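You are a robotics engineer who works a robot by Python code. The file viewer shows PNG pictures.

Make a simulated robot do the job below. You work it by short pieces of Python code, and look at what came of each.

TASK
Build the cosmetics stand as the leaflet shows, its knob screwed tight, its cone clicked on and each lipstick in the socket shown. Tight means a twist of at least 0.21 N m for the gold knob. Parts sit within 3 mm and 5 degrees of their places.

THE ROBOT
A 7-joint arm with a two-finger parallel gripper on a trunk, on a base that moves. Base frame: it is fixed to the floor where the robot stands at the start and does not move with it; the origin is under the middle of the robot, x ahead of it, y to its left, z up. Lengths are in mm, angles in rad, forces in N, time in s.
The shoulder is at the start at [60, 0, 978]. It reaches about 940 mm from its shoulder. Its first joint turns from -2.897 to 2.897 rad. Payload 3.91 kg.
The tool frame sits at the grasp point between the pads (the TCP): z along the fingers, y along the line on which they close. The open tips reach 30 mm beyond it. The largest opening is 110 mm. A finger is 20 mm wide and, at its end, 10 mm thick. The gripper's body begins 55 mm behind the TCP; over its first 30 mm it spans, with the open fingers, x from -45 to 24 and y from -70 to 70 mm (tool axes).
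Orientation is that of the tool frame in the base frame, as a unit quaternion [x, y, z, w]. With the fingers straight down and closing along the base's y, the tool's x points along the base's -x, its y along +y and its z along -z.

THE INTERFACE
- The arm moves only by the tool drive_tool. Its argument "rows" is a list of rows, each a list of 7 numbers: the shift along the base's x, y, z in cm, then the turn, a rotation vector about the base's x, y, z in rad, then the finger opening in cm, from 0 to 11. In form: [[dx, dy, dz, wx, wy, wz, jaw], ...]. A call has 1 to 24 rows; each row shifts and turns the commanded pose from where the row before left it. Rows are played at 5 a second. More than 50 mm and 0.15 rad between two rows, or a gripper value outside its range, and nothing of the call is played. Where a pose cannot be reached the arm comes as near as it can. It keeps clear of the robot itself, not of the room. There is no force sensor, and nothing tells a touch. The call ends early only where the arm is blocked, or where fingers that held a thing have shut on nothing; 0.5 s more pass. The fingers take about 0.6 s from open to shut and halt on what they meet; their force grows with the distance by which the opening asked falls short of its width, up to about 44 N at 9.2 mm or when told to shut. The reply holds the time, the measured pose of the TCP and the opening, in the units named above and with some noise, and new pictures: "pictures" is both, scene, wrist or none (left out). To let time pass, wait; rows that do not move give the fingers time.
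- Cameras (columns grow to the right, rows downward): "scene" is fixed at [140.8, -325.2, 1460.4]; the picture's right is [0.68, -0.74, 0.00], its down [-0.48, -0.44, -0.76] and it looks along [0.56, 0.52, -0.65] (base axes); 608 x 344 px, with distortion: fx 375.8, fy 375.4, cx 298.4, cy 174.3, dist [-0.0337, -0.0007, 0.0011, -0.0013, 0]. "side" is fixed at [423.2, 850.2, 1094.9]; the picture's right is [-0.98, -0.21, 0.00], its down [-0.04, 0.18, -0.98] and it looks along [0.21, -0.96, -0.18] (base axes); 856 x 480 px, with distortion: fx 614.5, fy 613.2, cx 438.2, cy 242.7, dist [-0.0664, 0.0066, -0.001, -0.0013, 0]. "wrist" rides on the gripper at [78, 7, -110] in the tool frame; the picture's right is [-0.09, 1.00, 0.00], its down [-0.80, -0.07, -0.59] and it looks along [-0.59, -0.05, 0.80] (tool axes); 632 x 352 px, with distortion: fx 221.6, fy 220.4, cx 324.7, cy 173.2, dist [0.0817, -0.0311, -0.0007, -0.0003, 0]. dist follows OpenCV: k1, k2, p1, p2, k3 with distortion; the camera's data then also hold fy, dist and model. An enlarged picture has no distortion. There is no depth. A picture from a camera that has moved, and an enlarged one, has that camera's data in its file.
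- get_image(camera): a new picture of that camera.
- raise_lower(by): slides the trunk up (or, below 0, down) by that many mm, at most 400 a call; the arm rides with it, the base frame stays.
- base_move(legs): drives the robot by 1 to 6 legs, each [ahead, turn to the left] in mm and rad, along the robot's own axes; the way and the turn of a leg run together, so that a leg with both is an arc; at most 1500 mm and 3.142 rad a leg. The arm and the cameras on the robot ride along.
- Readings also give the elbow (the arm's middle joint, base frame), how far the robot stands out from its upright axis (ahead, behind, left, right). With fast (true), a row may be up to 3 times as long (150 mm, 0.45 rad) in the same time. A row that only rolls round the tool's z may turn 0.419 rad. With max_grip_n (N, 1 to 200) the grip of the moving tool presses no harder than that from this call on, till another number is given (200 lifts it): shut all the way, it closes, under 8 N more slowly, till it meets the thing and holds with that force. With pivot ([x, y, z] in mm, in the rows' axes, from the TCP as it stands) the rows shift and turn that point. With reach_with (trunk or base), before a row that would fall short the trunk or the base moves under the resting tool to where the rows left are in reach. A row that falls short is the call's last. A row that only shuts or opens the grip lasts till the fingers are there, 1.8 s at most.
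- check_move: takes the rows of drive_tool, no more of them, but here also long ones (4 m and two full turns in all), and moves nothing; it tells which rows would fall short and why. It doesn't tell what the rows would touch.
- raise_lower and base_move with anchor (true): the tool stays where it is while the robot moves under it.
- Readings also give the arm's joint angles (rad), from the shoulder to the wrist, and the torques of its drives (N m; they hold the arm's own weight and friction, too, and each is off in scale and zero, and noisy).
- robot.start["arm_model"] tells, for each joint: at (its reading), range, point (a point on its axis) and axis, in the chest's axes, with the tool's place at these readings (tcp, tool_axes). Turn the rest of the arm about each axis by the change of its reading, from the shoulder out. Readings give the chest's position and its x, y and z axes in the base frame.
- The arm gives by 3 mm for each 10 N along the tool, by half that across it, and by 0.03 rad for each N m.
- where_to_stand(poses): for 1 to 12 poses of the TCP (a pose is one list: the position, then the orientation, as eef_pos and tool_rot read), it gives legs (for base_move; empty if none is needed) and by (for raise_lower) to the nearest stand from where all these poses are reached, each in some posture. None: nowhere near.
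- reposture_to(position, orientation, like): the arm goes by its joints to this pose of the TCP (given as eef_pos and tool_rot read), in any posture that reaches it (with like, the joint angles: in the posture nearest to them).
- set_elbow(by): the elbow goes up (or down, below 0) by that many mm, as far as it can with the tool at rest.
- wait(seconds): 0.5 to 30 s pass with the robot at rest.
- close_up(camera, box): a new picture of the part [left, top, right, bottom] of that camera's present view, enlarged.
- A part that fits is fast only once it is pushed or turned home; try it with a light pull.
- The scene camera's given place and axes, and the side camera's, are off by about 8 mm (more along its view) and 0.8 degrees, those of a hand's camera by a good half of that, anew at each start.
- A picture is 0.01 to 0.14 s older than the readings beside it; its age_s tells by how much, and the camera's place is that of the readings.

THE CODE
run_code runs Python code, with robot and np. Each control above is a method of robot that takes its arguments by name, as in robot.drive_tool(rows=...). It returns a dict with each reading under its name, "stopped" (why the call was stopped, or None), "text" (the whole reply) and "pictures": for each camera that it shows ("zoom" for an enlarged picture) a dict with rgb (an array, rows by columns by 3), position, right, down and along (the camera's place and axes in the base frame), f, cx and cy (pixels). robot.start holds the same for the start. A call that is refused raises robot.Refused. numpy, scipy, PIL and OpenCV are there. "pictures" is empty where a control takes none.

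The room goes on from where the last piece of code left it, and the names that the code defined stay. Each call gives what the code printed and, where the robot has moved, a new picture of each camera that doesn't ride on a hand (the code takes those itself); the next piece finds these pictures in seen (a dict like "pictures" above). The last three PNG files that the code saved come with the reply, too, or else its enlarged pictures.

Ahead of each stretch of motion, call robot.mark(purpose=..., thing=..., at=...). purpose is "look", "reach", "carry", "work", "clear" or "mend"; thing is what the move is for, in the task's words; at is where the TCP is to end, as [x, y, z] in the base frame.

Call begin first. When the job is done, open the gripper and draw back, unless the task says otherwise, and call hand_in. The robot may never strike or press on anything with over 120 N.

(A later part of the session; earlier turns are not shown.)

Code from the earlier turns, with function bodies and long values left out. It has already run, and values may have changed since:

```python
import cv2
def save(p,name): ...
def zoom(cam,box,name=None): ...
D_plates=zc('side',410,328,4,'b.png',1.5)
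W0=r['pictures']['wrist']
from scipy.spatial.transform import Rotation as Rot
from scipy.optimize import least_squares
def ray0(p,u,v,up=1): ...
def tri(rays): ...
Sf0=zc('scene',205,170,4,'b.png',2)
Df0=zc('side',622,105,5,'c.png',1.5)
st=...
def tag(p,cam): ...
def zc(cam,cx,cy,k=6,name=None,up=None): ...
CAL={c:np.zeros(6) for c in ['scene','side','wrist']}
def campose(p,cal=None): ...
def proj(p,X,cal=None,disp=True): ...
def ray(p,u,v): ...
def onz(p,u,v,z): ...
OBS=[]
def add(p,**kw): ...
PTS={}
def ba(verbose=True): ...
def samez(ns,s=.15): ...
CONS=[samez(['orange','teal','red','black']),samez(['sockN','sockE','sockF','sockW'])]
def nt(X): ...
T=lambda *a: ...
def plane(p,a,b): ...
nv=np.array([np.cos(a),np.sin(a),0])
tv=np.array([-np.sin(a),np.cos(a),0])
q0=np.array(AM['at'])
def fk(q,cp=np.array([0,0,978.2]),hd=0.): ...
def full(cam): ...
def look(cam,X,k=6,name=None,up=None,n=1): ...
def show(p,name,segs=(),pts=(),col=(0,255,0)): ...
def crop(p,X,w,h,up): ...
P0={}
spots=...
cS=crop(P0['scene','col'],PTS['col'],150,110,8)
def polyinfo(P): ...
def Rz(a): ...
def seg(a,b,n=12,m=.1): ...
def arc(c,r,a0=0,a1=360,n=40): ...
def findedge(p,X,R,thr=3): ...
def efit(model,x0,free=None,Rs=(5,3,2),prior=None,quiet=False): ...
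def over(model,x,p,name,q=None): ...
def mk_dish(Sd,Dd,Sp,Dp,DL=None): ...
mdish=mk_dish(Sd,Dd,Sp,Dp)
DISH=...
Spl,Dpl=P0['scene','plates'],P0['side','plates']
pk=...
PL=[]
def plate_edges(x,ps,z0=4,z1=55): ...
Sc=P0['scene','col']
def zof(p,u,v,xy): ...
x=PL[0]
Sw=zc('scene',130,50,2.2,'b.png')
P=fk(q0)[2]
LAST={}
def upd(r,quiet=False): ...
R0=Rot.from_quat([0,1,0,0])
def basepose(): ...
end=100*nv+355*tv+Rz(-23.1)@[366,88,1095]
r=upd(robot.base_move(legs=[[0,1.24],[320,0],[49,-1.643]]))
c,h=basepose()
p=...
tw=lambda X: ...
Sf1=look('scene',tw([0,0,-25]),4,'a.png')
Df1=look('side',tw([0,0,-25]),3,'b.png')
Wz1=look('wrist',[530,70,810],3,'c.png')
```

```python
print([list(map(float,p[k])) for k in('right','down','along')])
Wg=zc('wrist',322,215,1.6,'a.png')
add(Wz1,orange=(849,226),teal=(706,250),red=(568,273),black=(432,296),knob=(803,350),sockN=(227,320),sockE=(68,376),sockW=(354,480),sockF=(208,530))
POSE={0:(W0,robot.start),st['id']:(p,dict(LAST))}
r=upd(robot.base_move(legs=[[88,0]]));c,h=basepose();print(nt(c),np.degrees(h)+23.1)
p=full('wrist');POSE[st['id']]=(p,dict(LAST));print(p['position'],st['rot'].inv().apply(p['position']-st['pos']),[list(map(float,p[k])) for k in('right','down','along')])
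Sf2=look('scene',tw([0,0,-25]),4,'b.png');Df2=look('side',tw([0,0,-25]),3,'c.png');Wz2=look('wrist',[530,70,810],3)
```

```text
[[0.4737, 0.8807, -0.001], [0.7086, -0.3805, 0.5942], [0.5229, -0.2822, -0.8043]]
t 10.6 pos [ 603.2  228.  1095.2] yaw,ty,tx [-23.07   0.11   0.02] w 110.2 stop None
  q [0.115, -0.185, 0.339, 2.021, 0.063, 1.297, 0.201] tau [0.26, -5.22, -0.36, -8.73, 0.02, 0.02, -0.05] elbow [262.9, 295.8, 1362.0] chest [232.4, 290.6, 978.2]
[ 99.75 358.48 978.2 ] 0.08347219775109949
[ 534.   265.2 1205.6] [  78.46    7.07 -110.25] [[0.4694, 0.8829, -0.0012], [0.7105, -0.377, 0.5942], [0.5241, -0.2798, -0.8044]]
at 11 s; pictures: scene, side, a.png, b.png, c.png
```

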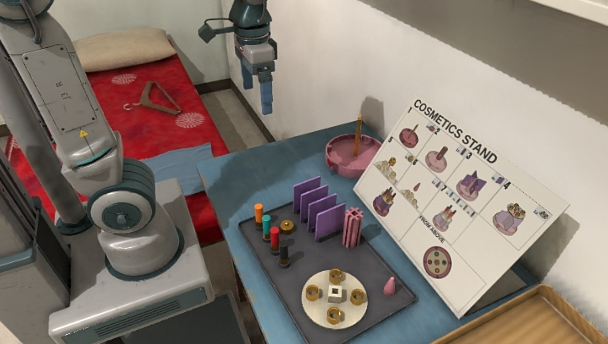

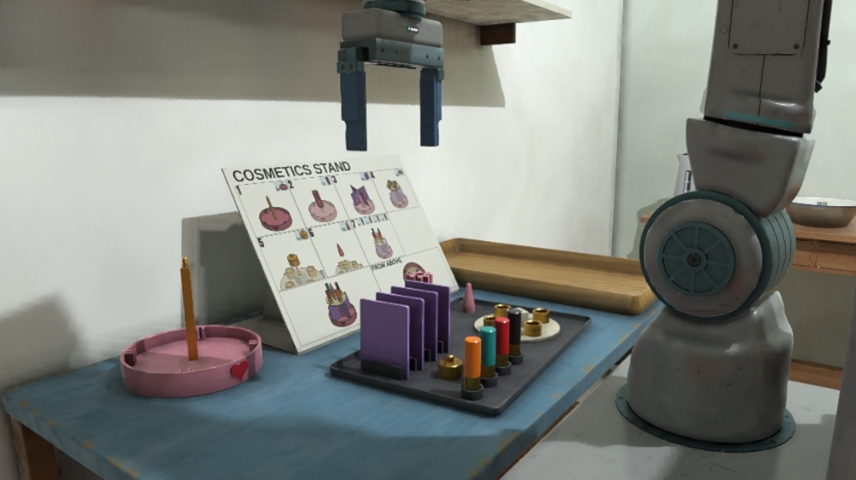

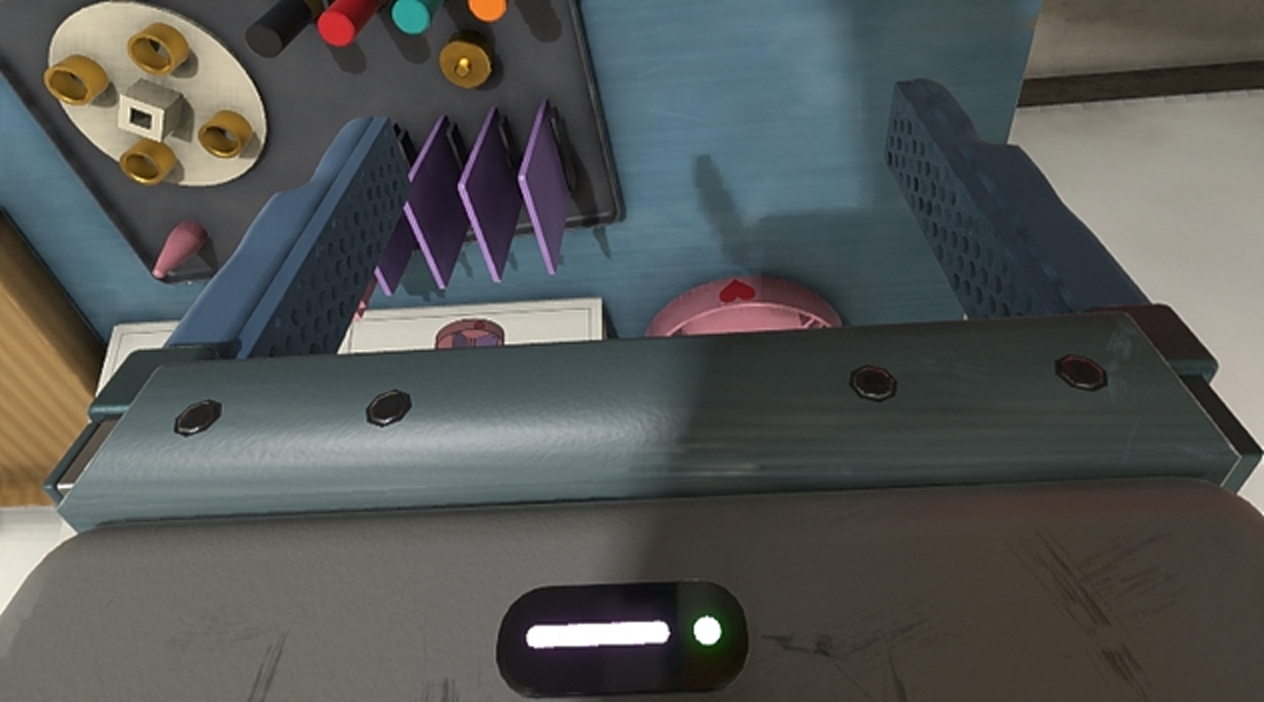

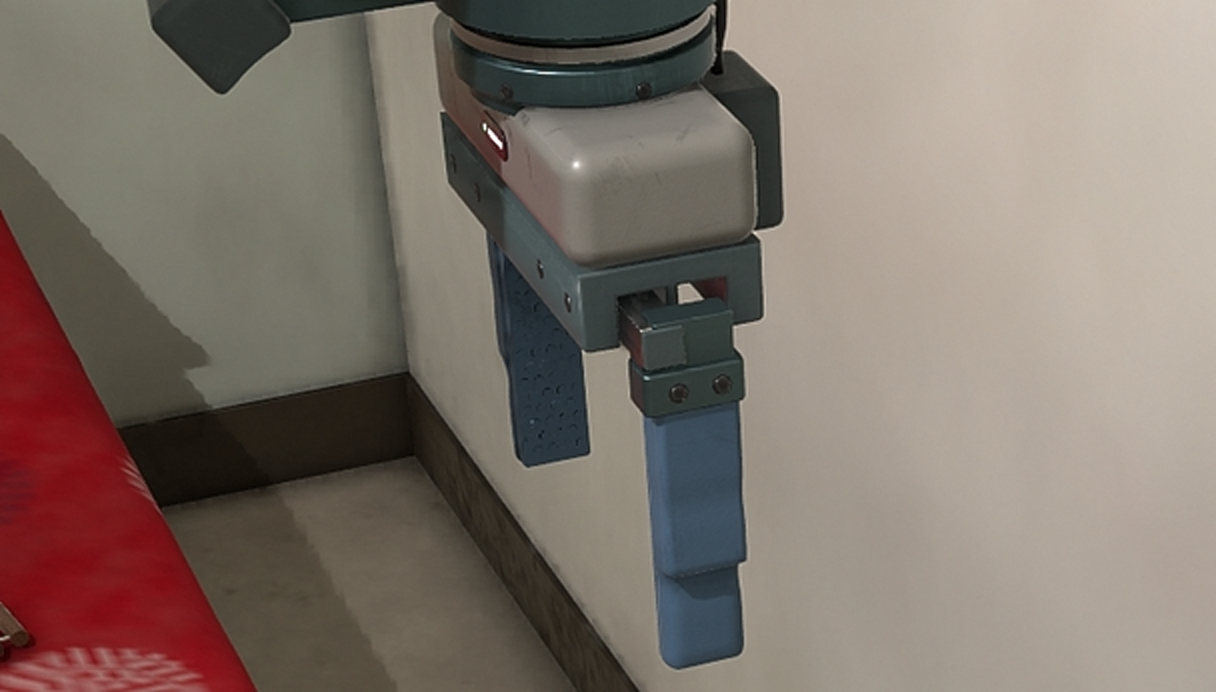

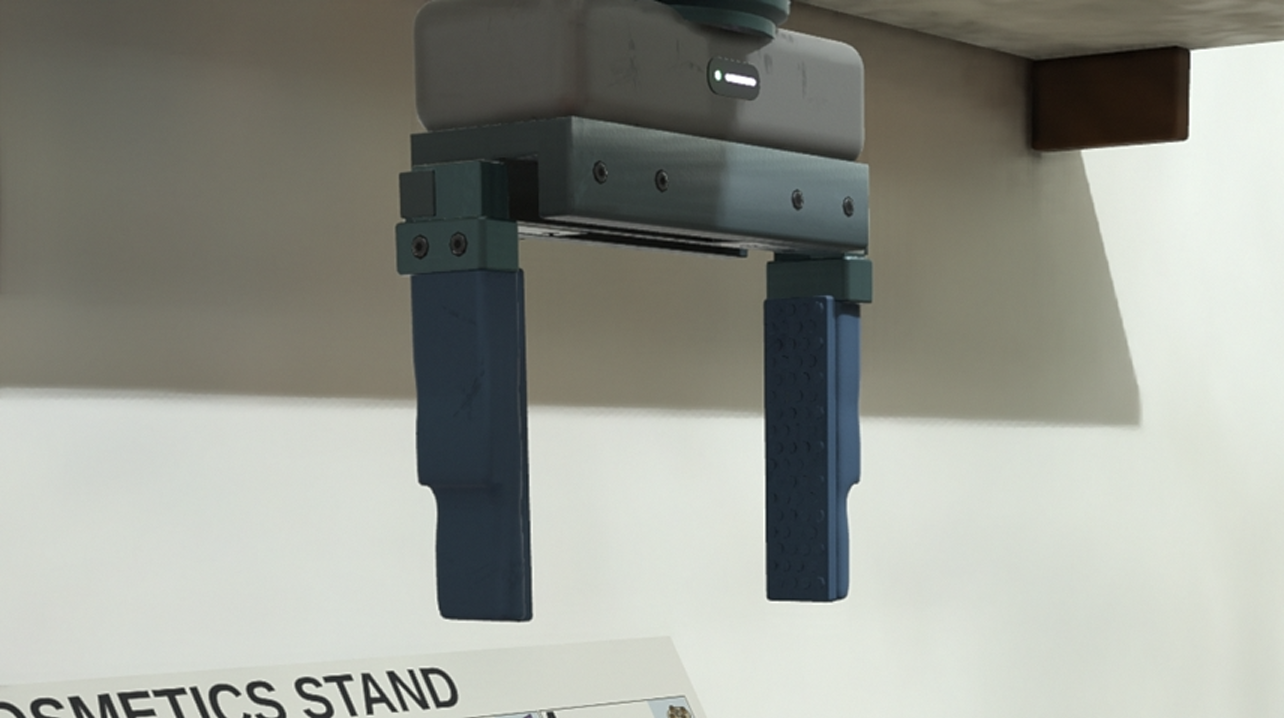

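```python
def camR(p):
    U,_,Vt=np.linalg.svd(np.stack([p['right'],p['down'],p['along']],1));return Rot.from_matrix(U@Vt)
MR=Rot.concatenate([Rot.from_quat(r['tool_rot']).inv()*camR(p) for p,r in POSE.values()]).mean();MP=np.array([78.3,6.85,-110.])
MEAS={};TP={}
def regpose(pid,p,r):
    R2=camR(p)*MR.inv();R=Rot.concatenate([R2,Rot.from_quat(r['tool_rot'])]).mean()
    MEAS[pid]=((np.array(r['eef_pos'])+p['position']-R2.apply(MP))/2,R.as_matrix());TP[pid]=MEAS[pid]
for k,(p,r) in POSE.items(): regpose(k,p,r)
MRm=MR.as_matrix()
def rv(v): return cv2.Rodrigues(np.asarray(v,float))[0]
def campose(p,cal=None):
    c=(cal or CAL)[p['cam']]
    if p['cam']=='wrist':
        t,Rt=((cal or {}).get('TP') or TP)[p['pid']];o=t+Rt@MP;R=Rt@MRm
    else:
        if 'R' not in p: p['R']=camR(p).as_matrix()
        o=np.array(p['position']);R=p['R']
    return o+R@c[:3],R@rv(c[3:])
def tw(X,pid=None):
    t,R=TP[st['id'] if pid is None else pid];return t+np.asarray(X,float)@R.T
_upd=upd
def upd(r,quiet=False):
    _upd(r,quiet);p=full('wrist');POSE[st['id']]=(p,dict(r));regpose(st['id'],p,r)
    if not quiet: print('  mean pose',TP[st['id']][0],(Rot.from_matrix(TP[st['id']][1])*R0.inv()).as_euler('zyx',degrees=True),'id',st['id'])
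    return r
G=dict(sx=21.,sy1=55.,sy2=30.,sz=-64.,fx=6.5,fy=15.,fz=-49.5,lx=24.,ly=7.,lz=-90.)
def gpt(n,g,w):
    if n[0]=='s': return np.array([g['sx'],{'1':-g['sy1'],'2':-g['sy2'],'3':g['sy2'],'4':g['sy1']}[n[1]],g['sz']])
    if n=='led': return np.array([g['lx'],g['ly'],g['lz']])
    sy=1 if n[1]=='P' else -1; sx=1 if n[2]=='p' else -1   # fPp: finger +y, screw +x
    if n[0]=='f': return np.array([sx*g['fx'],sy*(w/2+g['fy']),g['fz']])
    if n[0]=='t': return np.array([sx*10,sy*w/2,30.])
GOBS=[]
def gadd(p,**kw):
    for n,uv in kw.items(): GOBS.append((p,n,np.array(uv[:2],float),uv[2] if len(uv)>2 else 1.5))
gadd(Sf0,s1=(594,218),s2=(521,169),s3=(356,58),s4=(294,15),fMp=(784,307),fMm=(834,276),tPp=(429,350,3),tPm=(506,309,3))
gadd(Df0,fPm=(641,126),fPp=(720,125),tMm=(526,643,3))
gadd(Sf1,s1=(537,303),s2=(516,268),s3=(469,186,3),fMp=(651,398),fMm=(697,389),tPp=(557,462,3))
gadd(Df1,s1=(847,192),s2=(801,184),s3=(677,162),s4=(621,151),fPm=(424,232),fPp=(469,229),led=(733,48),tMm=(737,616,3),tMp=(810,618,3))
gadd(Sf2,s1=(568,301),s2=(540,268),s3=(477,191,3),s4=(453,162,3),fMp=(679,393),fMm=(722,384),tPp=(526,467,3),tPm=(591,455,3))
gadd(Df2,s1=(849,206),s2=(797,199),s3=(661,181),s4=(601,172),fPm=(420,245),fPp=(458,243),led=(718,76),tMm=(766,600,3),tMp=(829,602,3))
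gadd(Wg,s1=(197,418),s2=(388,408),s3=(873,383),s4=(1081,372),led=(707,630),tMp=(389,116,3),tPp=(895,80,3))
def ba(verbose=True,showpts=True):
    names=sorted({o[1] for o in OBS});gk=list(G);pids=sorted({o[0]['pid'] for o in GOBS}|{o[0]['pid'] for o in OBS if o[0]['cam']=='wrist'})
    X0=[PTS[n] if n in PTS else tri([ray(p,*uv) for p,m,uv,s in OBS if m==n])[0] for n in names]
    cams=list(CAL);k=np.array([1,1,1,1e-3,1e-3,1e-3]);n0=18;n1=n0+len(gk);n2=n1+6*len(pids)
    def unpack(x):
        cal={c:x[6*i:6*i+6]*k for i,c in enumerate(cams)};D=x[n1:n2].reshape(-1,6)
        cal['TP']={i:(MEAS[i][0]+d[:3],rv(d[3:]*1e-3)@MEAS[i][1]) for i,d in zip(pids,D)}
        return cal,dict(zip(gk,x[n0:n1])),D,dict(zip(names,x[n2:].reshape(-1,3)))
    def res(x,parts=False):
        cal,g,D,P=unpack(x);r=[];cache={}
        def pr(p,X):
            key=(p['cam'],p['pid'] if p['cam']=='wrist' else 0)
            if key not in cache: cache[key]=campose(p,cal)
            o,R=cache[key];Y=(X-o)@R
            return (np.array([p['cx']+p['f']*Y[0]/Y[2],p['cy']+p['f']*Y[1]/Y[2]])+.5)*p['up']-.5
        for p,n,uv,s in OBS: r.append((pr(p,P[n])-uv)/s)
        for p,n,uv,s in GOBS:
            t,R=cal['TP'][p['pid']];r.append((pr(p,t+R@gpt(n,g,p['w']))-uv)/s)
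        if parts: return r
        for c in cams: r.append(cal[c]/(np.array([5,5,8,.009,.009,.009])*(.55 if c=='wrist' else 1)))
        r.append((D/[.4,.4,.4,1.4,1.4,1.4]).ravel());r.append([(g[q]-G[q])/20 for q in gk])
        for f in CONS: r.append(np.atleast_1d(f(P)))
        return np.concatenate(r)
    x0=np.concatenate([CAL[c]/k for c in cams]+[[G[q] for q in gk],np.zeros(6*len(pids))]+X0)
    s=least_squares(res,x0,loss='soft_l1',f_scale=2)
    cal,g,D,P=unpack(s.x);TP.update(cal.pop('TP'));CAL.update(cal);PTS.update(P);G.update(g)
    sd=np.sqrt(np.diag(np.linalg.pinv(s.jac.T@s.jac)))
    if verbose:
        for i,c in enumerate(cams): print(c,s.x[6*i:6*i+6],'+-',sd[6*i:6*i+6])
        print({q:round(float(v),2) for q,v in G.items()});print(pids);print(D)
        if showpts:
            for i,n in enumerate(names): print(n,P[n],'+-',sd[n2+3*i:][:3])
        for o,r in zip(OBS+GOBS,res(s.x,True)):
            if np.abs(r).max()>1.5: print('res',o[0]['cam'],o[0]['pid'],o[1],r*o[3])
ba()
show(Wz2,'a.png',pts=[PTS[n] for n in PTS]);Wd2=look('wrist',[850,170,785],4);show(Wd2,'b.png',pts=[PTS['heart'],PTS['lf_bl']])
```

```text
scene [-4.45  0.29 -4.38  5.19 -1.68  0.04] +- [1.14 1.03 1.69 1.48 1.68 1.68]
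side [ -1.07   1.33  -2.83 -12.98  -0.66   2.46] +- [1.2  1.15 1.52 1.76 1.73 1.75]
wrist [-1.16 -0.77 -4.23  0.19  5.77 -7.61] +- [0.17 0.34 0.45 2.06 1.52 1.4 ]
{'sx': 23.1, 'sy1': 45.82, 'sy2': 25.17, 'sz': -63.89, 'fx': 5.47, 'fy': 16.51, 'fz': -48.54, 'lx': 24.53, 'ly': 6.55, 'lz': -87.75}
[0, 1, 2]
[[ 0.14 -0.04  0.06 -0.01  0.14 -0.05]
 [ 0.27 -0.01  0.17  0.13 -0.2   0.12]
 [-0.43  0.03 -0.23 -0.04 -0.18 -0.08]]
black [490.75  47.85 837.97] +- [0.64 0.67 0.69]
cone [ 588.1  -163.37  816.47] +- [1.1  1.17 1.33]
h1 [636.13 -17.16 864.16] +- [0.74 0.76 0.84]
h2 [648.6  -18.97 864.24] +- [0.76 0.77 0.86]
h3 [646.6  -31.44 864.2 ] +- [0.76 0.79 0.86]
h4 [634.15 -29.56 864.15] +- [0.75 0.78 0.85]
heart [826.46 190.27 765.76] +- [1.32 1.13 1.38]
knob [566.97 113.09 793.15] +- [0.72 0.69 0.86]
lf_TR [ 765.98 -361.25 1024.62] +- [2.42 2.02 2.06]
lf_bl [795.41  72.75 771.82] +- [1.12 0.92 1.23]
lf_tl [914.99  21.66 998.98] +- [1.45 1.19 1.21]
orange [529.56 167.24 837.97] +- [0.62 0.6  0.69]
post [913.   161.23 919.02] +- [1.17 0.77 1.02]
red [503.49  87.8  837.96] +- [0.63 0.63 0.69]
sockE [ 460.25 -117.02  788.47] +- [0.79 0.96 0.92]
sockF [ 524.76 -126.36  788.44] +- [0.84 1.   0.93]
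sockN [470.32 -52.51 788.39] +- [0.75 0.85 0.91]
sockW [534.45 -62.08 788.4 ] +- [0.81 0.89 0.92]
teal [516.45 127.46 838.01] +- [0.62 0.61 0.69]
at 11 s; pictures: a.png, b.png
```

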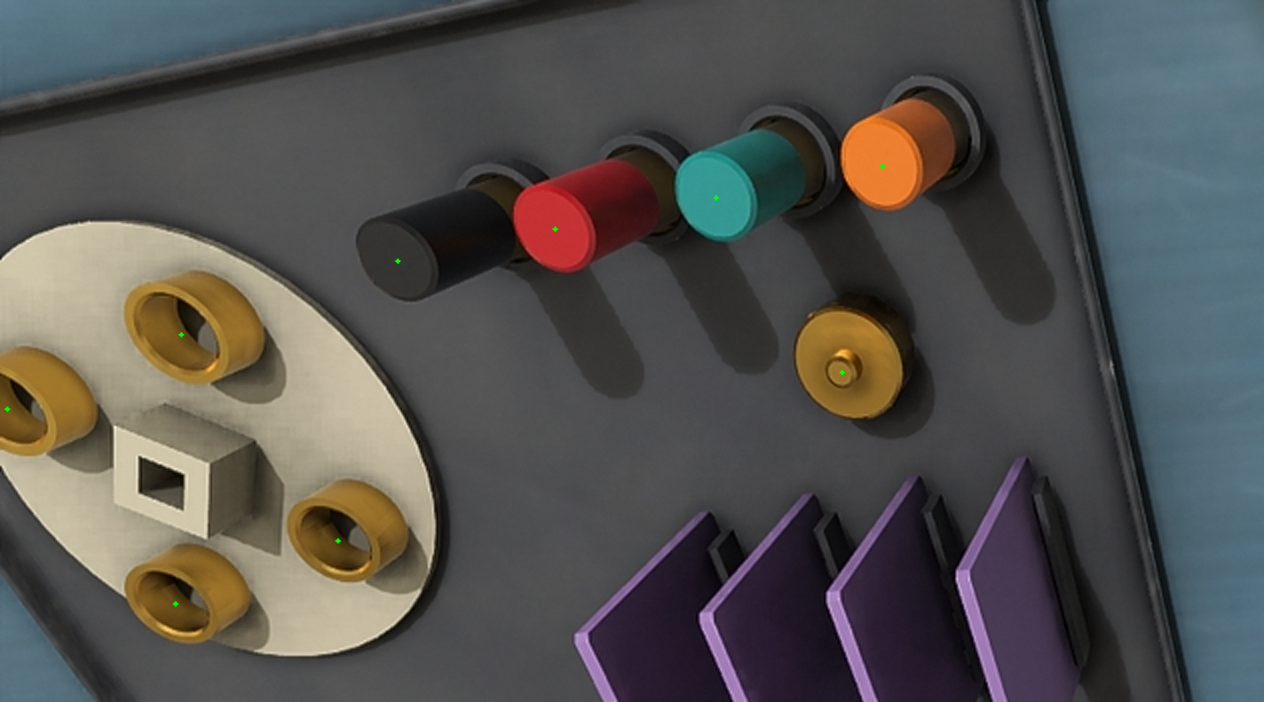

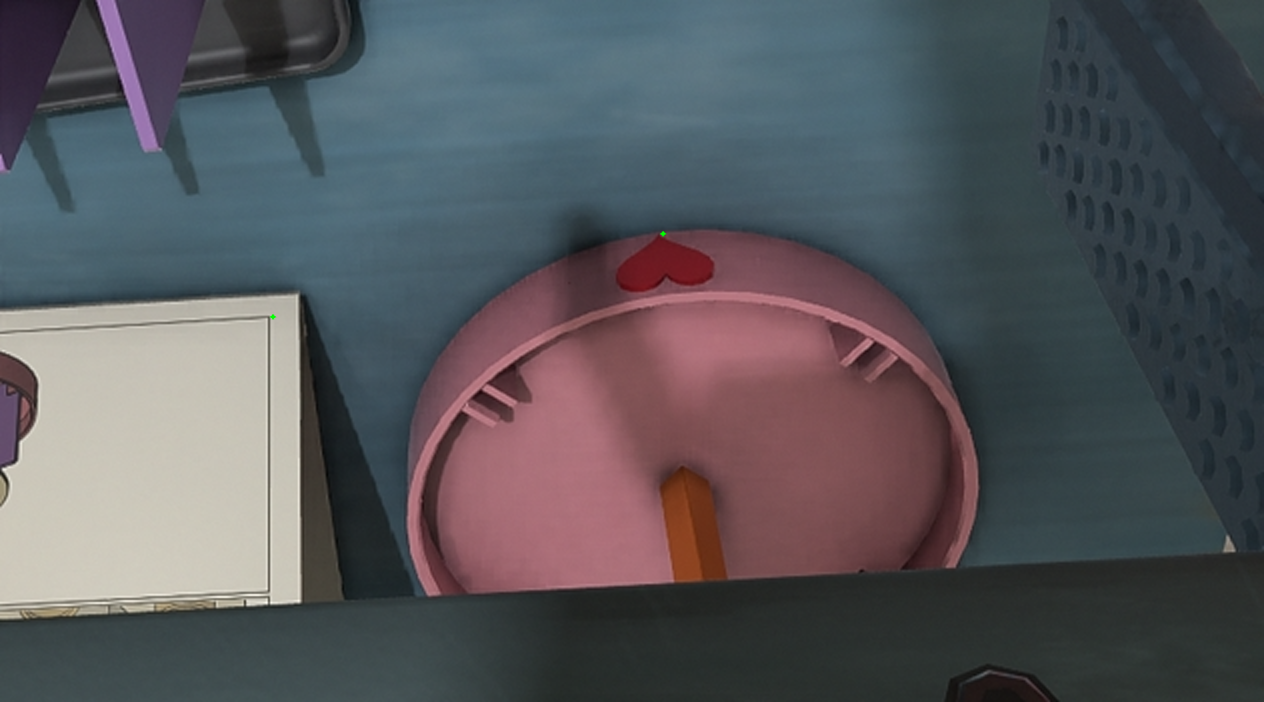

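```python
add(Wz2,orange=(881,163),teal=(715,196),red=(554,228),black=(396,260),knob=(841,372),sockN=(178,333),sockW=(335,540),sockF=(173,602))
add(Wd2,heart=(662,236,3),lf_bl=(269,316))
ba(False)
CMD={'p':TP[st['id']][0].copy(),'R':Rot.from_matrix(Rz(-23.06))*R0,'jaw':110.}
def RY(yaw,tilt=(0,0)): return Rot.from_rotvec(np.radians([tilt[0],tilt[1],0]))*Rot.from_matrix(Rz(yaw))*R0
def yawof(R): return (R*R0.inv()).as_euler('zyx',degrees=True)[0]
def curve(W,rad):
    W=[np.array(w,float) for w in W];out=[W[0]]
    for i in range(1,len(W)-1):
        a,b,c=W[i-1:i+2];r=rad[i-1] if hasattr(rad,'__len__') else rad;la,lc=np.linalg.norm(b-a),np.linalg.norm(c-b)
        A=b+(a-b)*min(r/la,1 if i==1 else .5);C=b+(c-b)*min(r/lc,1 if i==len(W)-2 else .5)
        out+=[(1-t)**2*A+2*t*(1-t)*b+t*t*C for t in np.linspace(0,1,15)]
    out.append(W[-1]);P=np.array(out);s=np.r_[0,np.cumsum(np.linalg.norm(np.diff(P,axis=0),axis=1)+1e-9)];return P,s
def plan(W,yaw=None,jaw=None,step=40,rad=40,yr=(0,1),jrow=0,n=None,tilt=(0,0),dyaw=None):
    P,s=curve([CMD['p']]+list(W),rad);L=s[-1]
    w=np.zeros(3) if yaw is None else (RY(yaw,tilt)*CMD['R'].inv()).as_rotvec()
    if dyaw is not None: w=np.array([0,0,np.radians(dyaw)])
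    for N in ([n] if n else range(2,80)):
        t=np.linspace(0,1,N+1);tt=(t[1:]+t[:-1])/2
        def prof(tt):
            v=np.sin(np.clip(np.minimum(tt,1-tt)/.3,0,1)*np.pi/2)**1.3;u=np.r_[0,np.cumsum(v)];return u/max(u[-1],1e-9)
        u=prof(tt);Q=np.stack([np.interp(u*L,s,P[:,k]) for k in range(3)],1);f=prof((tt-yr[0])/(yr[1]-yr[0]))
        d=np.diff(Q,axis=0);dw=np.diff(f)[:,None]*w
        if f[-1]>.99 and np.linalg.norm(d,axis=1).max()<=step and np.linalg.norm(dw,axis=1).max()<=.148: break
    return [[*map(float,d[i]/10),*map(float,dw[i]),float((CMD['jaw'] if jaw is None or i<jrow else jaw)/10)] for i in range(N)]
def run(rows,quiet=False,**kw):
    for i in range(0,len(rows),24):
        rr=rows[i:i+24];r=robot.drive_tool(rows=rr,**kw)
        for q in rr: CMD['p']=CMD['p']+np.array(q[:3])*10;CMD['R']=Rot.from_rotvec(q[3:6])*CMD['R'];CMD['jaw']=q[6]*10
        if r['stopped']: print(r['text']);break
    upd(r,quiet)
    if not quiet: print('  cmd',CMD['p'],round(yawof(CMD['R']),2),'rows',len(rows))
    if r['stopped']: raise RuntimeError('stopped: %s'%r['stopped'])
    return r
def mark(pu,th,at): robot.mark(purpose=pu,thing=th,at=[float(v) for v in at])
def colpose():
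    H=np.array([PTS['h%d'%i] for i in (1,2,3,4)]);z=H[:,2].mean()
    return np.mean([onz(cS,*uv,z) for uv in [(189,320),(480,135),(738,157),(1029,389),(1027,576),(733,770),(466,742),(181,503),(413,427),(605,303),(799,459),(605,585)]],0)
C=colpose();print(C)
tgt=C+[0,0,45]
rows=plan([C+[0,0,120],tgt],yaw=-99.1,jaw=54,rad=70,yr=(0,.9))
print(len(rows),robot.check_move(rows=rows)['text'])
mark('reach','column',C+[0,0,-2]);r=run(rows);print(r['text'])
Sf3=look('scene',tw([0,0,-10]),4,'a.png');Df3=look('side',tw([0,0,-15]),4.5,'b.png');Wz3=look('wrist',C,2.5,'c.png')
```

```text
[641.18 -24.27 864.33]
14 every row is in reach
t 13.8 pos [641.9 -25.3 908.6] yaw,ty,tx [-99.01   0.    -0.  ] w 53.9 stop None
  q [0.326, 0.374, 0.049, 1.927, -0.024, 0.843, 1.061] tau [-0.04, -16.49, 0.59, -7.14, 0.01, 0.01, -0.1] elbow [417.3, 153.5, 1319.4] chest [232.0, 290.7, 978.2]
  mean pose [641.38 -25.16 908.83] [-99.02  -0.03   0.01] id 3
  cmd [641.18 -24.27 909.33] -99.1 rows 14
time: 13.8
eef_pos: [641.9, -25.3, 908.6]
tool_rot: [0.76, 0.649, 0.0, 0.0]
gripper_width: 53.9
joint angles: [0.326, 0.374, 0.049, 1.927, -0.024, 0.843, 1.061]
joint torques: [-0.04, -16.49, 0.59, -7.14, 0.01, 0.01, -0.1]
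elbow: [417.3, 153.5, 1319.4]
joints allow a turn about the tool's z of: [2.967, -5.061]
trunk travel left (down, up): [-423.0, 187.0]
robot x, y, heading: [231.1, 286.5, -0.402]
stands out: [561.0, 259.0, 258.0, 258.0]
chest position: [232.0, 290.7, 978.2]
chest axes: [[0.9203, -0.3912, 0.0001], [0.3912, 0.9203, -0.0001], [0.0, 0.0001, 1.0]]
at 14 s; pictures: scene, side, a.png, b.png, c.png
```

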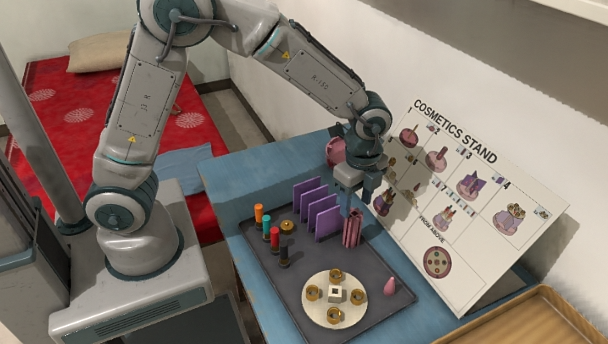

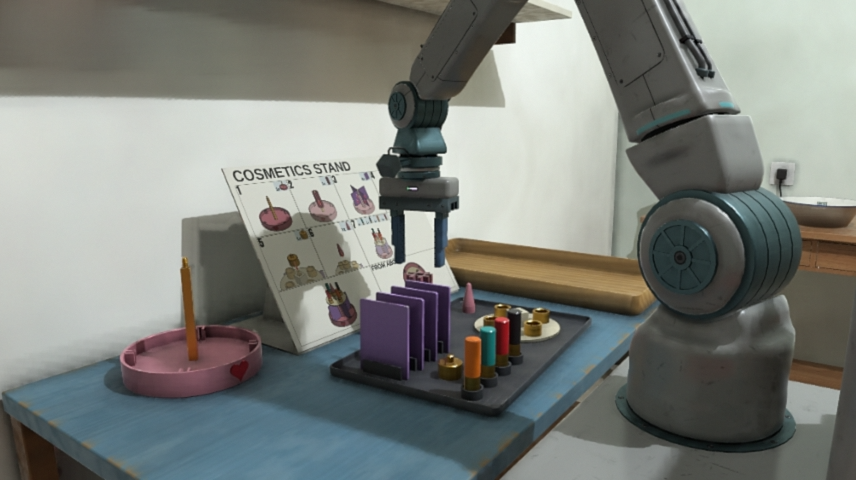

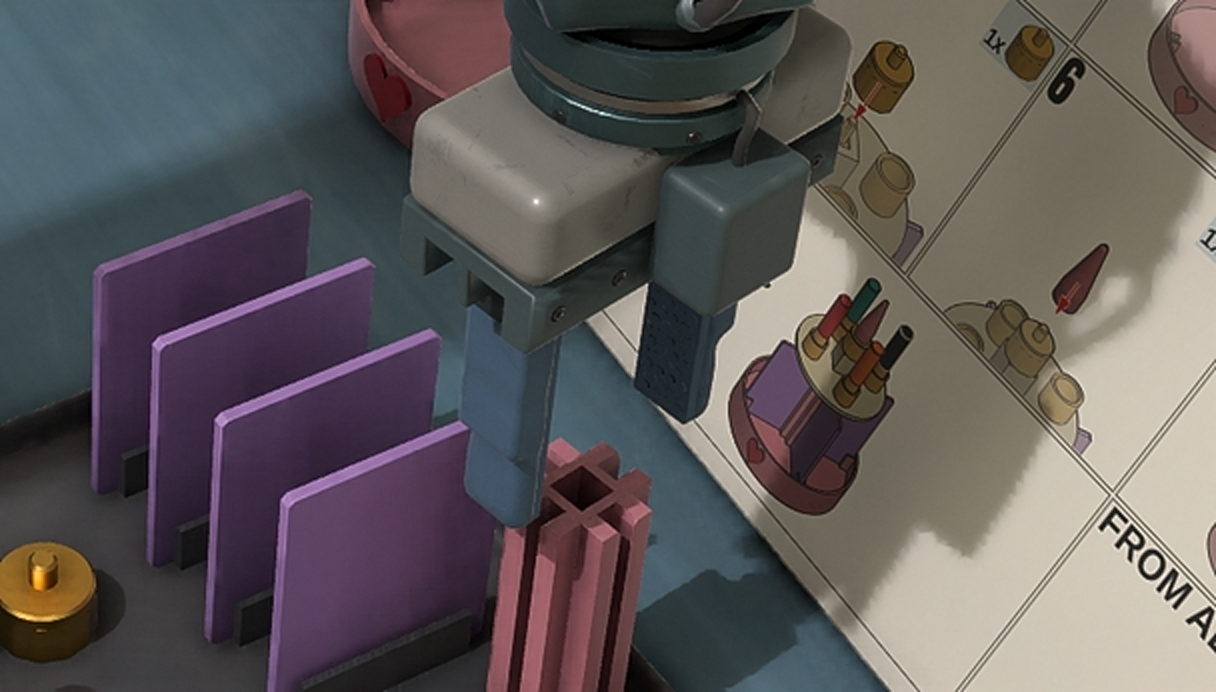

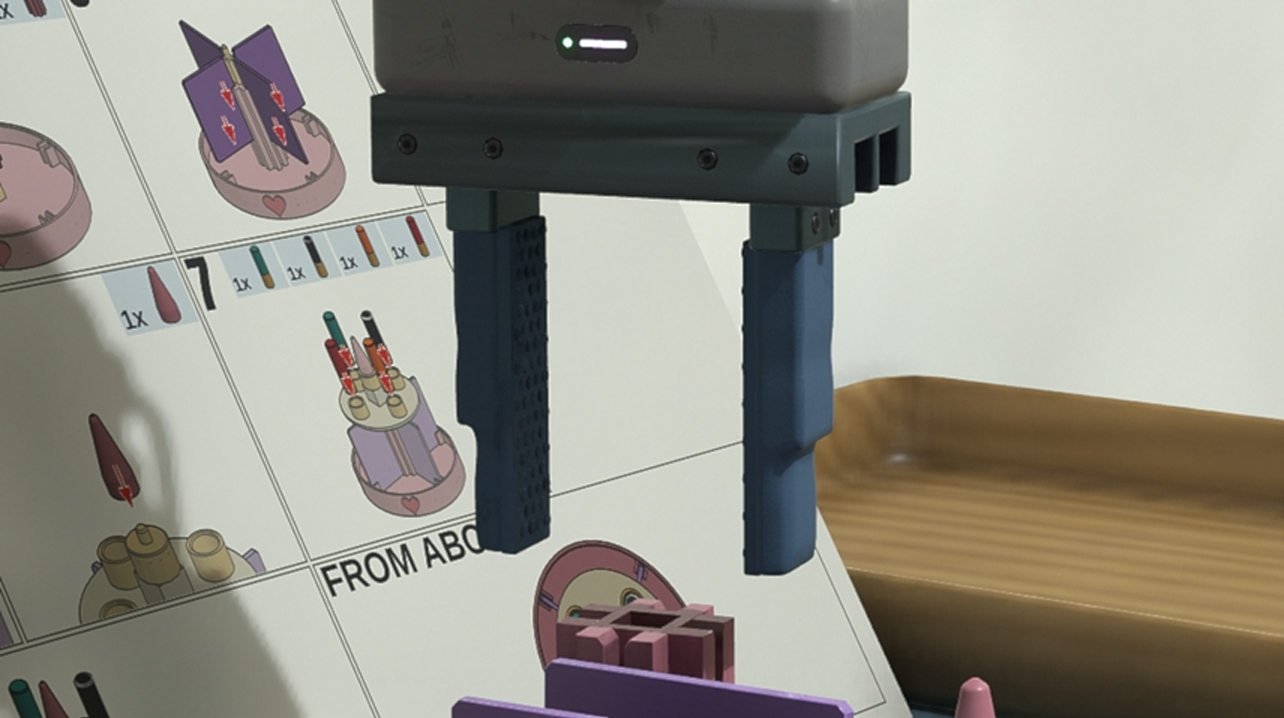

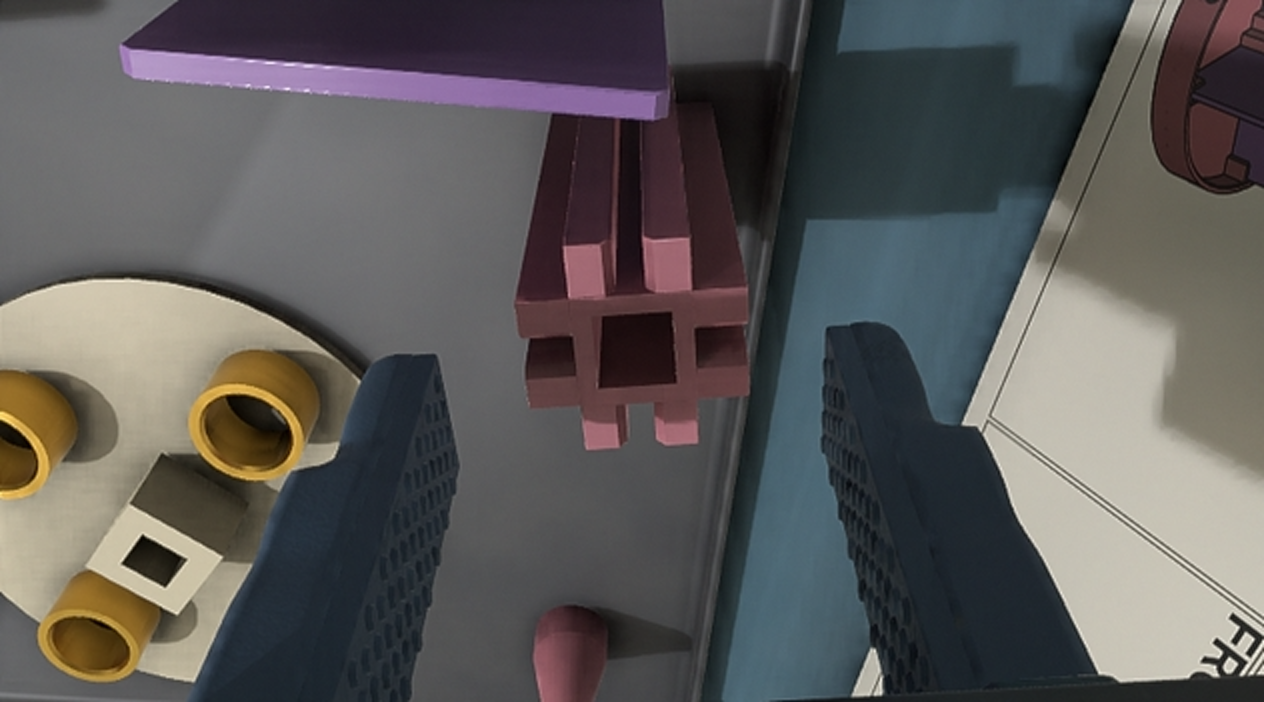

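```python
_gpt=gpt
def gpt(n,g,w):
    if n[0]=='b': return _gpt('s'+n[1],g,w)*[-1,1,1]
    return _gpt(n,g,w)
gadd(Sf3,b1=(559,315),b2=(620,277),b4=(818,161))
gadd(Df3,s4=(407,144),s3=(492,148),s2=(707,159),s1=(798,163),led=(568,43),fMp=(816,224,2),tPp=(515,554,3),tPm=(549,540,3),tMp=(745,573,3))
add(Wz3,h1=(602,317),h2=(673,312),h3=(678,382),h4=(598,389),sockW=(247,429),sockF=(89,642))
ba()
C=colpose();t,R=TP[3];print('column in tool',(C-t)@R)
polyinfo([(onz(Wz3,*uv,C[2])-t)@R for uv in [(515,303),(747,287),(750,394),(528,408)]])
```

```text
scene [-4.99  0.   -5.36  4.47 -0.73  0.41] +- [0.91 0.87 0.97 1.13 1.23 1.01]
side [ -1.52   1.68  -3.22 -12.61   0.08   2.15] +- [0.96 0.9  0.97 1.13 1.23 1.15]
wrist [-1.22 -0.73 -4.46  0.74  5.66 -8.5 ] +- [0.14 0.24 0.33 1.28 1.08 1.21]
{'sx': 23.21, 'sy1': 45.87, 'sy2': 25.18, 'sz': -64.05, 'fx': 5.48, 'fy': 16.45, 'fz': -48.61, 'lx': 24.57, 'ly': 6.51, 'lz': -87.89}
[0, 1, 2, 3]
[[-0.04 -0.12  0.12 -0.26 -0.01 -0.48]
 [ 0.37 -0.05  0.06 -0.1  -0.09 -0.5 ]
 [-0.21 -0.02 -0.35  0.18 -0.83 -0.02]
 [-0.08  0.16  0.15  1.05  0.43  1.5 ]]
black [490.54  47.43 837.76] +- [0.38 0.41 0.42]
cone [ 587.81 -164.08  816.32] +- [0.84 0.77 1.  ]
h1 [636.28 -17.79 863.89] +- [0.42 0.41 0.44]
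h2 [648.48 -19.63 864.1 ] +- [0.39 0.41 0.45]
h3 [646.54 -32.01 863.99] +- [0.39 0.41 0.44]
h4 [633.96 -30.17 864.01] +- [0.39 0.41 0.45]
heart [826.92 189.68 765.38] +- [0.91 0.79 0.95]
knob [566.87 112.69 792.84] +- [0.43 0.43 0.52]
lf_TR [ 765.84 -362.22 1024.73] +- [2.14 1.6  1.79]
lf_bl [795.35  71.91 771.47] +- [0.65 0.58 0.69]
lf_tl [915.25  20.96 998.82] +- [1.   1.   0.84]
orange [529.3  167.01 837.75] +- [0.39 0.39 0.42]
post [913.34 160.6  918.7 ] +- [0.62 0.52 0.55]
red [503.31  87.44 837.74] +- [0.37 0.39 0.42]
sockE [ 459.86 -117.59  788.38] +- [0.48 0.53 0.53]
sockF [ 524.15 -127.03  788.43] +- [0.49 0.55 0.53]
sockN [469.94 -53.07 788.3 ] +- [0.44 0.49 0.52]
sockW [534.32 -62.56 788.25] +- [0.45 0.48 0.53]
teal [516.25 127.16 837.79] +- [0.38 0.39 0.42]
res side 0 h1 [-7.79 -0.12]
res wrist 3 h1 [-8.71 -0.16]
res wrist 3 sockW [-1.39  3.45]
res wrist 3 sockF [222.25  -9.97]
res side 3 tMp [-5.89  1.51]
column in tool [ 0.   -0.11 44.98]
centre [ 0.21 -0.11 44.98]
 len 35.54 ang 90.2
 len 18.62 ang 179.5
 len 36.18 ang -89.7
 len 18.56 ang 1.5
at 14 s; pictures: none, as the robot has not moved
```

```python
OBS[:]=[o for o in OBS if not(o[0] is Wz3 and o[1] in('sockF','h1'))];add(Wz3,sockE=(89,642,2))
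ba(False)
def grip(j,n=1): return [[0,0,0,0,0,0,j/10]]*n
rows=plan([CMD['p']+[0,0,-48]],step=18)+grip(0)
r=run(rows,max_grip_n=22)
Wz4=look('wrist',C,2.5,'a.png');S4=look('scene',C-[0,0,40],5,'b.png')
```

```text
t 16.0 pos [641.7 -24.6 861.9] yaw,ty,tx [-99.01   0.    -0.  ] w 35.9 stop None
  q [0.319, 0.452, 0.04, 1.967, -0.026, 0.724, 1.063] tau [-0.15, -16.76, 0.25, -6.83, -0.02, -0.02, -0.07] elbow [437.4, 134.3, 1305.4] chest [232.1, 290.6, 978.2]
  mean pose [641.76 -25.24 862.61] [-98.99  -0.02  -0.05] id 4
  cmd [641.18 -24.27 861.33] -99.1 rows 5
at 16 s; pictures: scene, side, a.png, b.png
```

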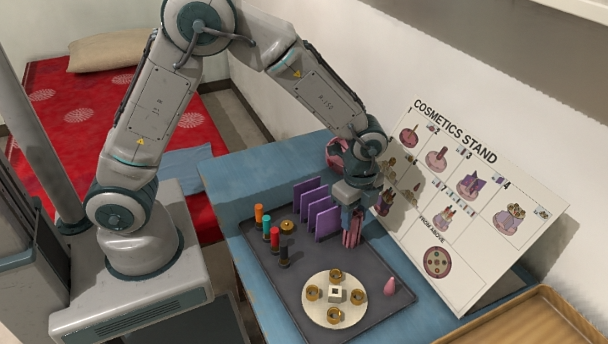

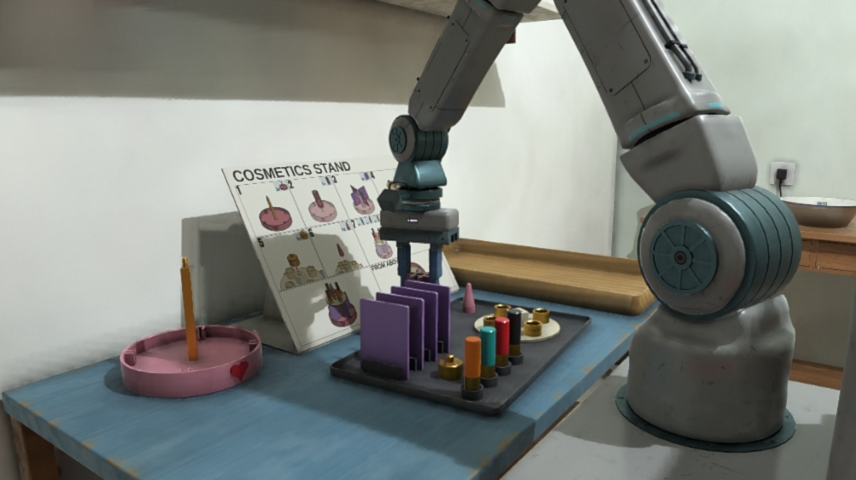

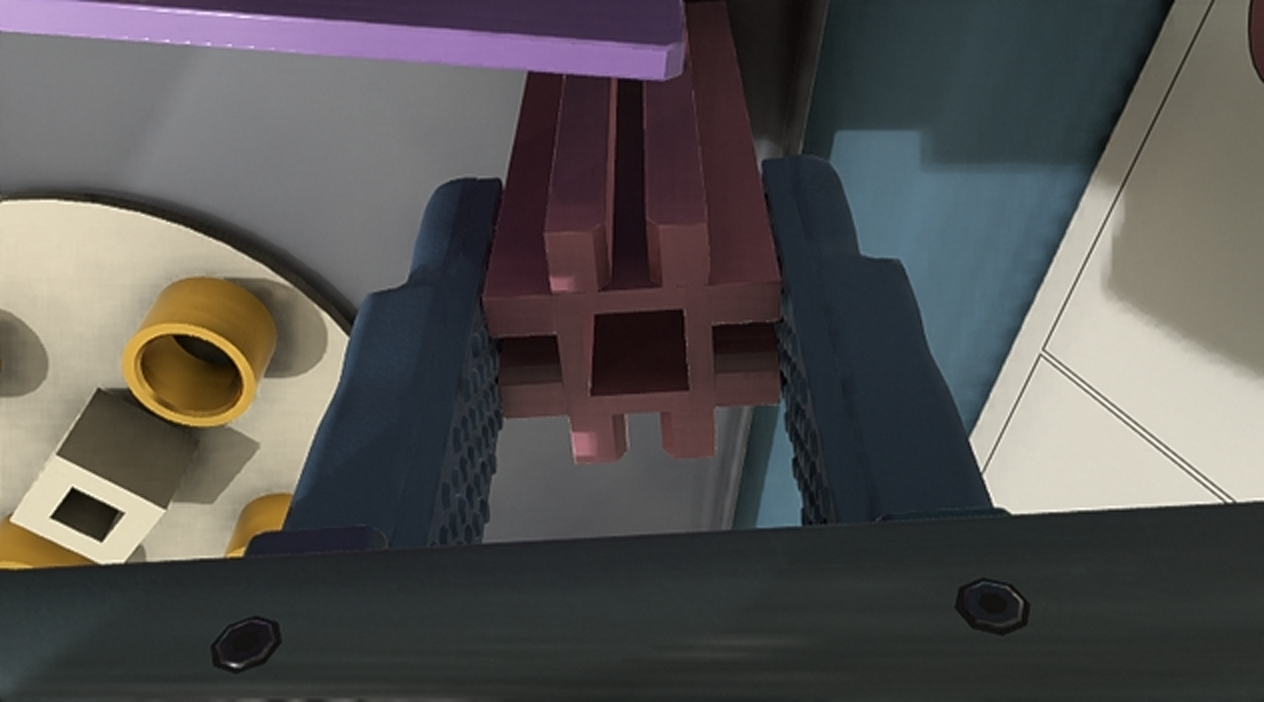

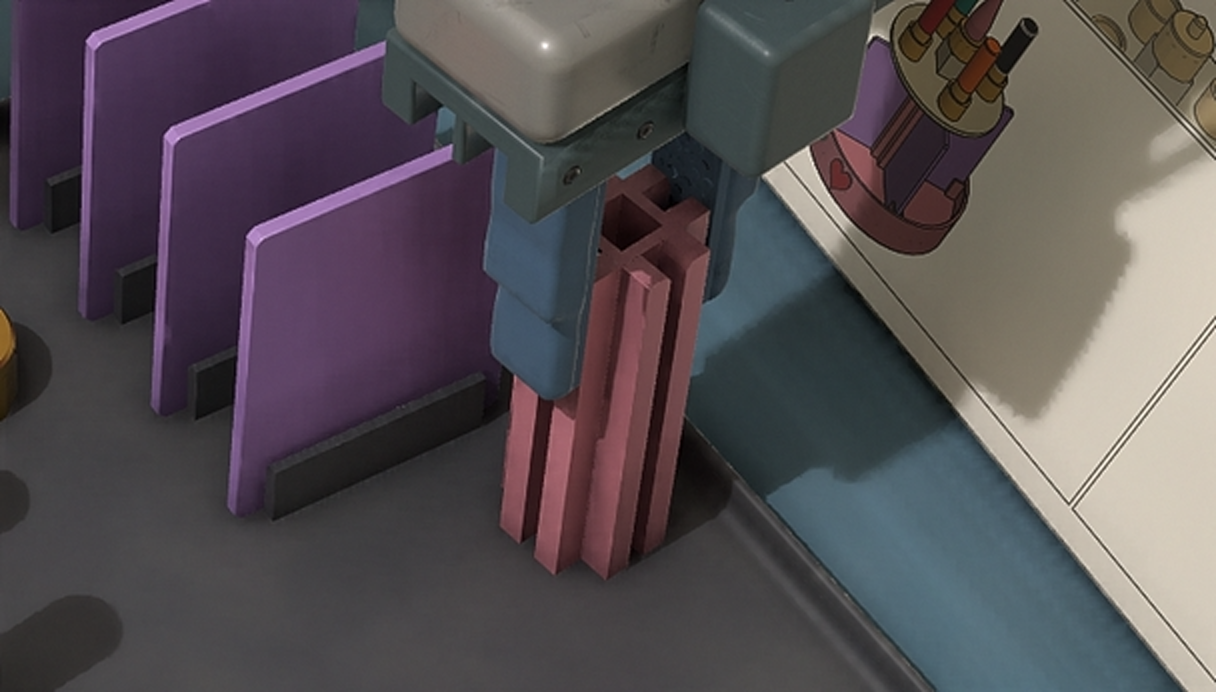

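```python
gadd(S4,b1=(572,176),b2=(646,131));gadd(Wz4,s2=(246,643),s3=(992,605));add(Wz4,sockW=(187,372,2))
ba(False)
def refit_dish(m=None):
    x=dict(DISH);x['x'],x['y']=PTS['post'][:2];dz=PTS['post'][2]-141.9-x['zf']
    for k in('zf','zr','zt'):x[k]+=dz
    DISH.update(efit(m or mdish,x,Rs=(4,3,2,1.5)))
refit_dish()
OFF=np.array([.3,-.6,0])   # measured minus commanded
PX=np.array([DISH['x'],DISH['y'],0]);print(PTS['post'],TP[4][0])
c=CMD['p']
rows=plan([[c[0],c[1],1030],PX+[0,0,1034]-OFF,PX+[0,0,1021]-OFF],yaw=DISH['yaw']-90-.1,rad=[70,14],yr=(.25,.9))
print(len(rows),robot.check_move(rows=rows)['text'])
mark('carry','column',PX+[0,0,875]);r=run(rows)
S5=look('scene',PX+[0,0,945],6,'a.png',n=2);D5=look('side',PX+[0,0,945],6,'b.png',n=2);W5=look('wrist',PX+[0,0,900],3,'c.png')
```

```text
x=913.58(0.04) y=160.62(0.05) yaw=26.51(0.05) h=5.86(0.03) zf=776.65(0.13) zr=794.60(0.04) Ro=90.42(0.05) Ri=87.28(0.09) rr=73.43(0.08) wo=6.35(0.08) zt=794.48(0.05) wi=2.56(0.10) | n 634 med 0.18
[913.44 160.71 919.39] [641.48 -25.23 862.42]
16 every row is in reach
time: 20.0
eef_pos: [916.0, 162.1, 1020.5]
tool_rot: [0.527, 0.85, 0.0, -0.002]
gripper_width: 10.2
joint angles: [-0.117, 0.757, 0.255, 0.948, -0.173, 1.457, 1.031]
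joint torques: [0.7, -24.37, 1.27, -8.3, 0.02, -0.09, -0.1]
elbow: [567.6, 194.6, 1228.4]
joints allow a turn about the tool's z of: [2.094, -4.363]
trunk travel left (down, up): [-423.0, 187.0]
robot x, y, heading: [231.1, 286.5, -0.402]
stands out: [735.0, 259.0, 258.0, 258.0]
chest position: [232.3, 290.8, 978.1]
chest axes: [[0.9203, -0.3913, -0.0002], [0.3913, 0.9203, -0.0003], [0.0004, 0.0002, 1.0]]
stopped in row 16: the held thing left the tool; the commanded pose is now the measured one
t 20.0 pos [ 916.   162.1 1020.5] yaw,ty,tx [-63.6    0.19   0.12] w 10.2 stop stopped in row 16: the held thing left the tool; the commanded pose is now the measured one
  q [-0.117, 0.757, 0.255, 0.948, -0.173, 1.457, 1.031] tau [0.7, -24.37, 1.27, -8.3, 0.02, -0.09, -0.1] elbow [567.6, 194.6, 1228.4] chest [232.3, 290.8, 978.1]
  mean pose [ 915.55  161.78 1021.11] [-63.57   0.08   0.22] id 5
  cmd [ 913.28  161.22 1021.  ] -63.59 rows 16
Traceback (most recent call last):
  File "code26", line 13, in <module>
    mark('carry','column',PX+[0,0,875]);r=run(rows)
                                          ~~~^^^^^^
  File "code23", line 33, in run
    if r['stopped']: raise RuntimeError('stopped: %s'%r['stopped'])
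                     ^^^^^^^^^^^^^^^^^^^^^^^^^^^^^^^^^^^^^^^^^^^^^^
RuntimeError: stopped: stopped in row 16: the held thing left the tool; the commanded pose is now the measured one
at 20 s; pictures: scene, side
```

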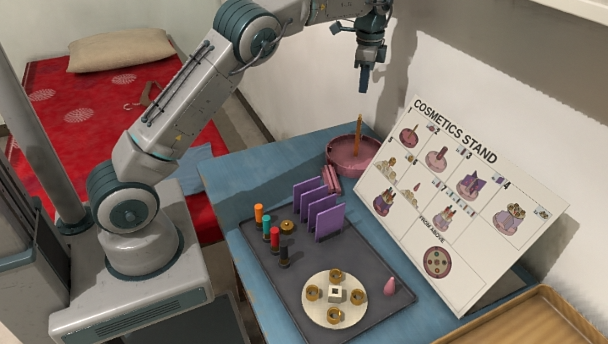

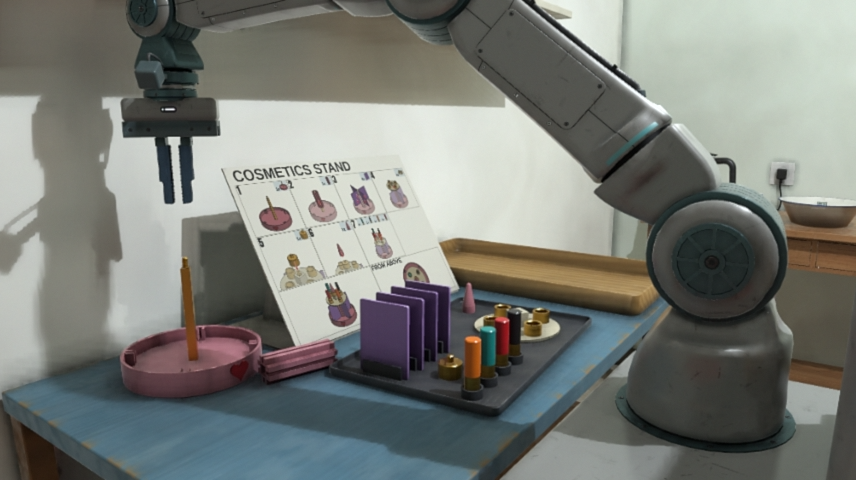

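```python
CMD['p']=TP[5][0].copy();CMD['R']=Rot.from_matrix(TP[5][1])
S5=look('scene',[790,150,790],4,'a.png');D5=look('side',[790,150,790],5,'b.png');W5=zc('wrist',316,150,1.3,'c.png')
print(np.array(rows))
def dishpics(): 
    return [look(c,spots[n_],6) for c,n_ in(('scene','dish'),('side','dish'),('scene','posttop'),('side','posttop'))]
dp=dishpics();x=efit(mk_dish(*dp),DISH,free=['x','y','yaw'],Rs=(8,5,3,2))
```

```text
[[ 0.    0.    0.38  0.    0.    0.    0.  ]
 [ 0.    0.    1.5   0.    0.    0.    0.  ]
 [ 0.    0.    2.65  0.    0.    0.    0.  ]
 [ 0.    0.    3.53  0.    0.    0.    0.  ]
 [ 0.17  0.12  3.95  0.    0.    0.01  0.  ]
 [ 1.56  1.06  3.42  0.    0.    0.05  0.  ]
 [ 3.02  2.06  1.43  0.    0.    0.07  0.  ]
 [ 3.29  2.24  0.12  0.    0.    0.08  0.  ]
 [ 3.3   2.25  0.05  0.    0.    0.08  0.  ]
 [ 3.3   2.25  0.05  0.    0.    0.08  0.  ]
 [ 3.3   2.25  0.05  0.    0.    0.08  0.  ]
 [ 3.27  2.23  0.05  0.    0.    0.08  0.  ]
 [ 2.92  1.99  0.04  0.    0.    0.06  0.  ]
 [ 2.19  1.49  0.01  0.    0.    0.03  0.  ]
 [ 0.87  0.6  -0.89  0.    0.    0.    0.  ]
 [ 0.03  0.02 -0.37  0.    0.    0.    0.  ]]
x=913.62(0.04) y=160.57(0.04) yaw=26.48(0.04) | n 615 med 0.21
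at 20 s; pictures: a.png, b.png, c.png
```

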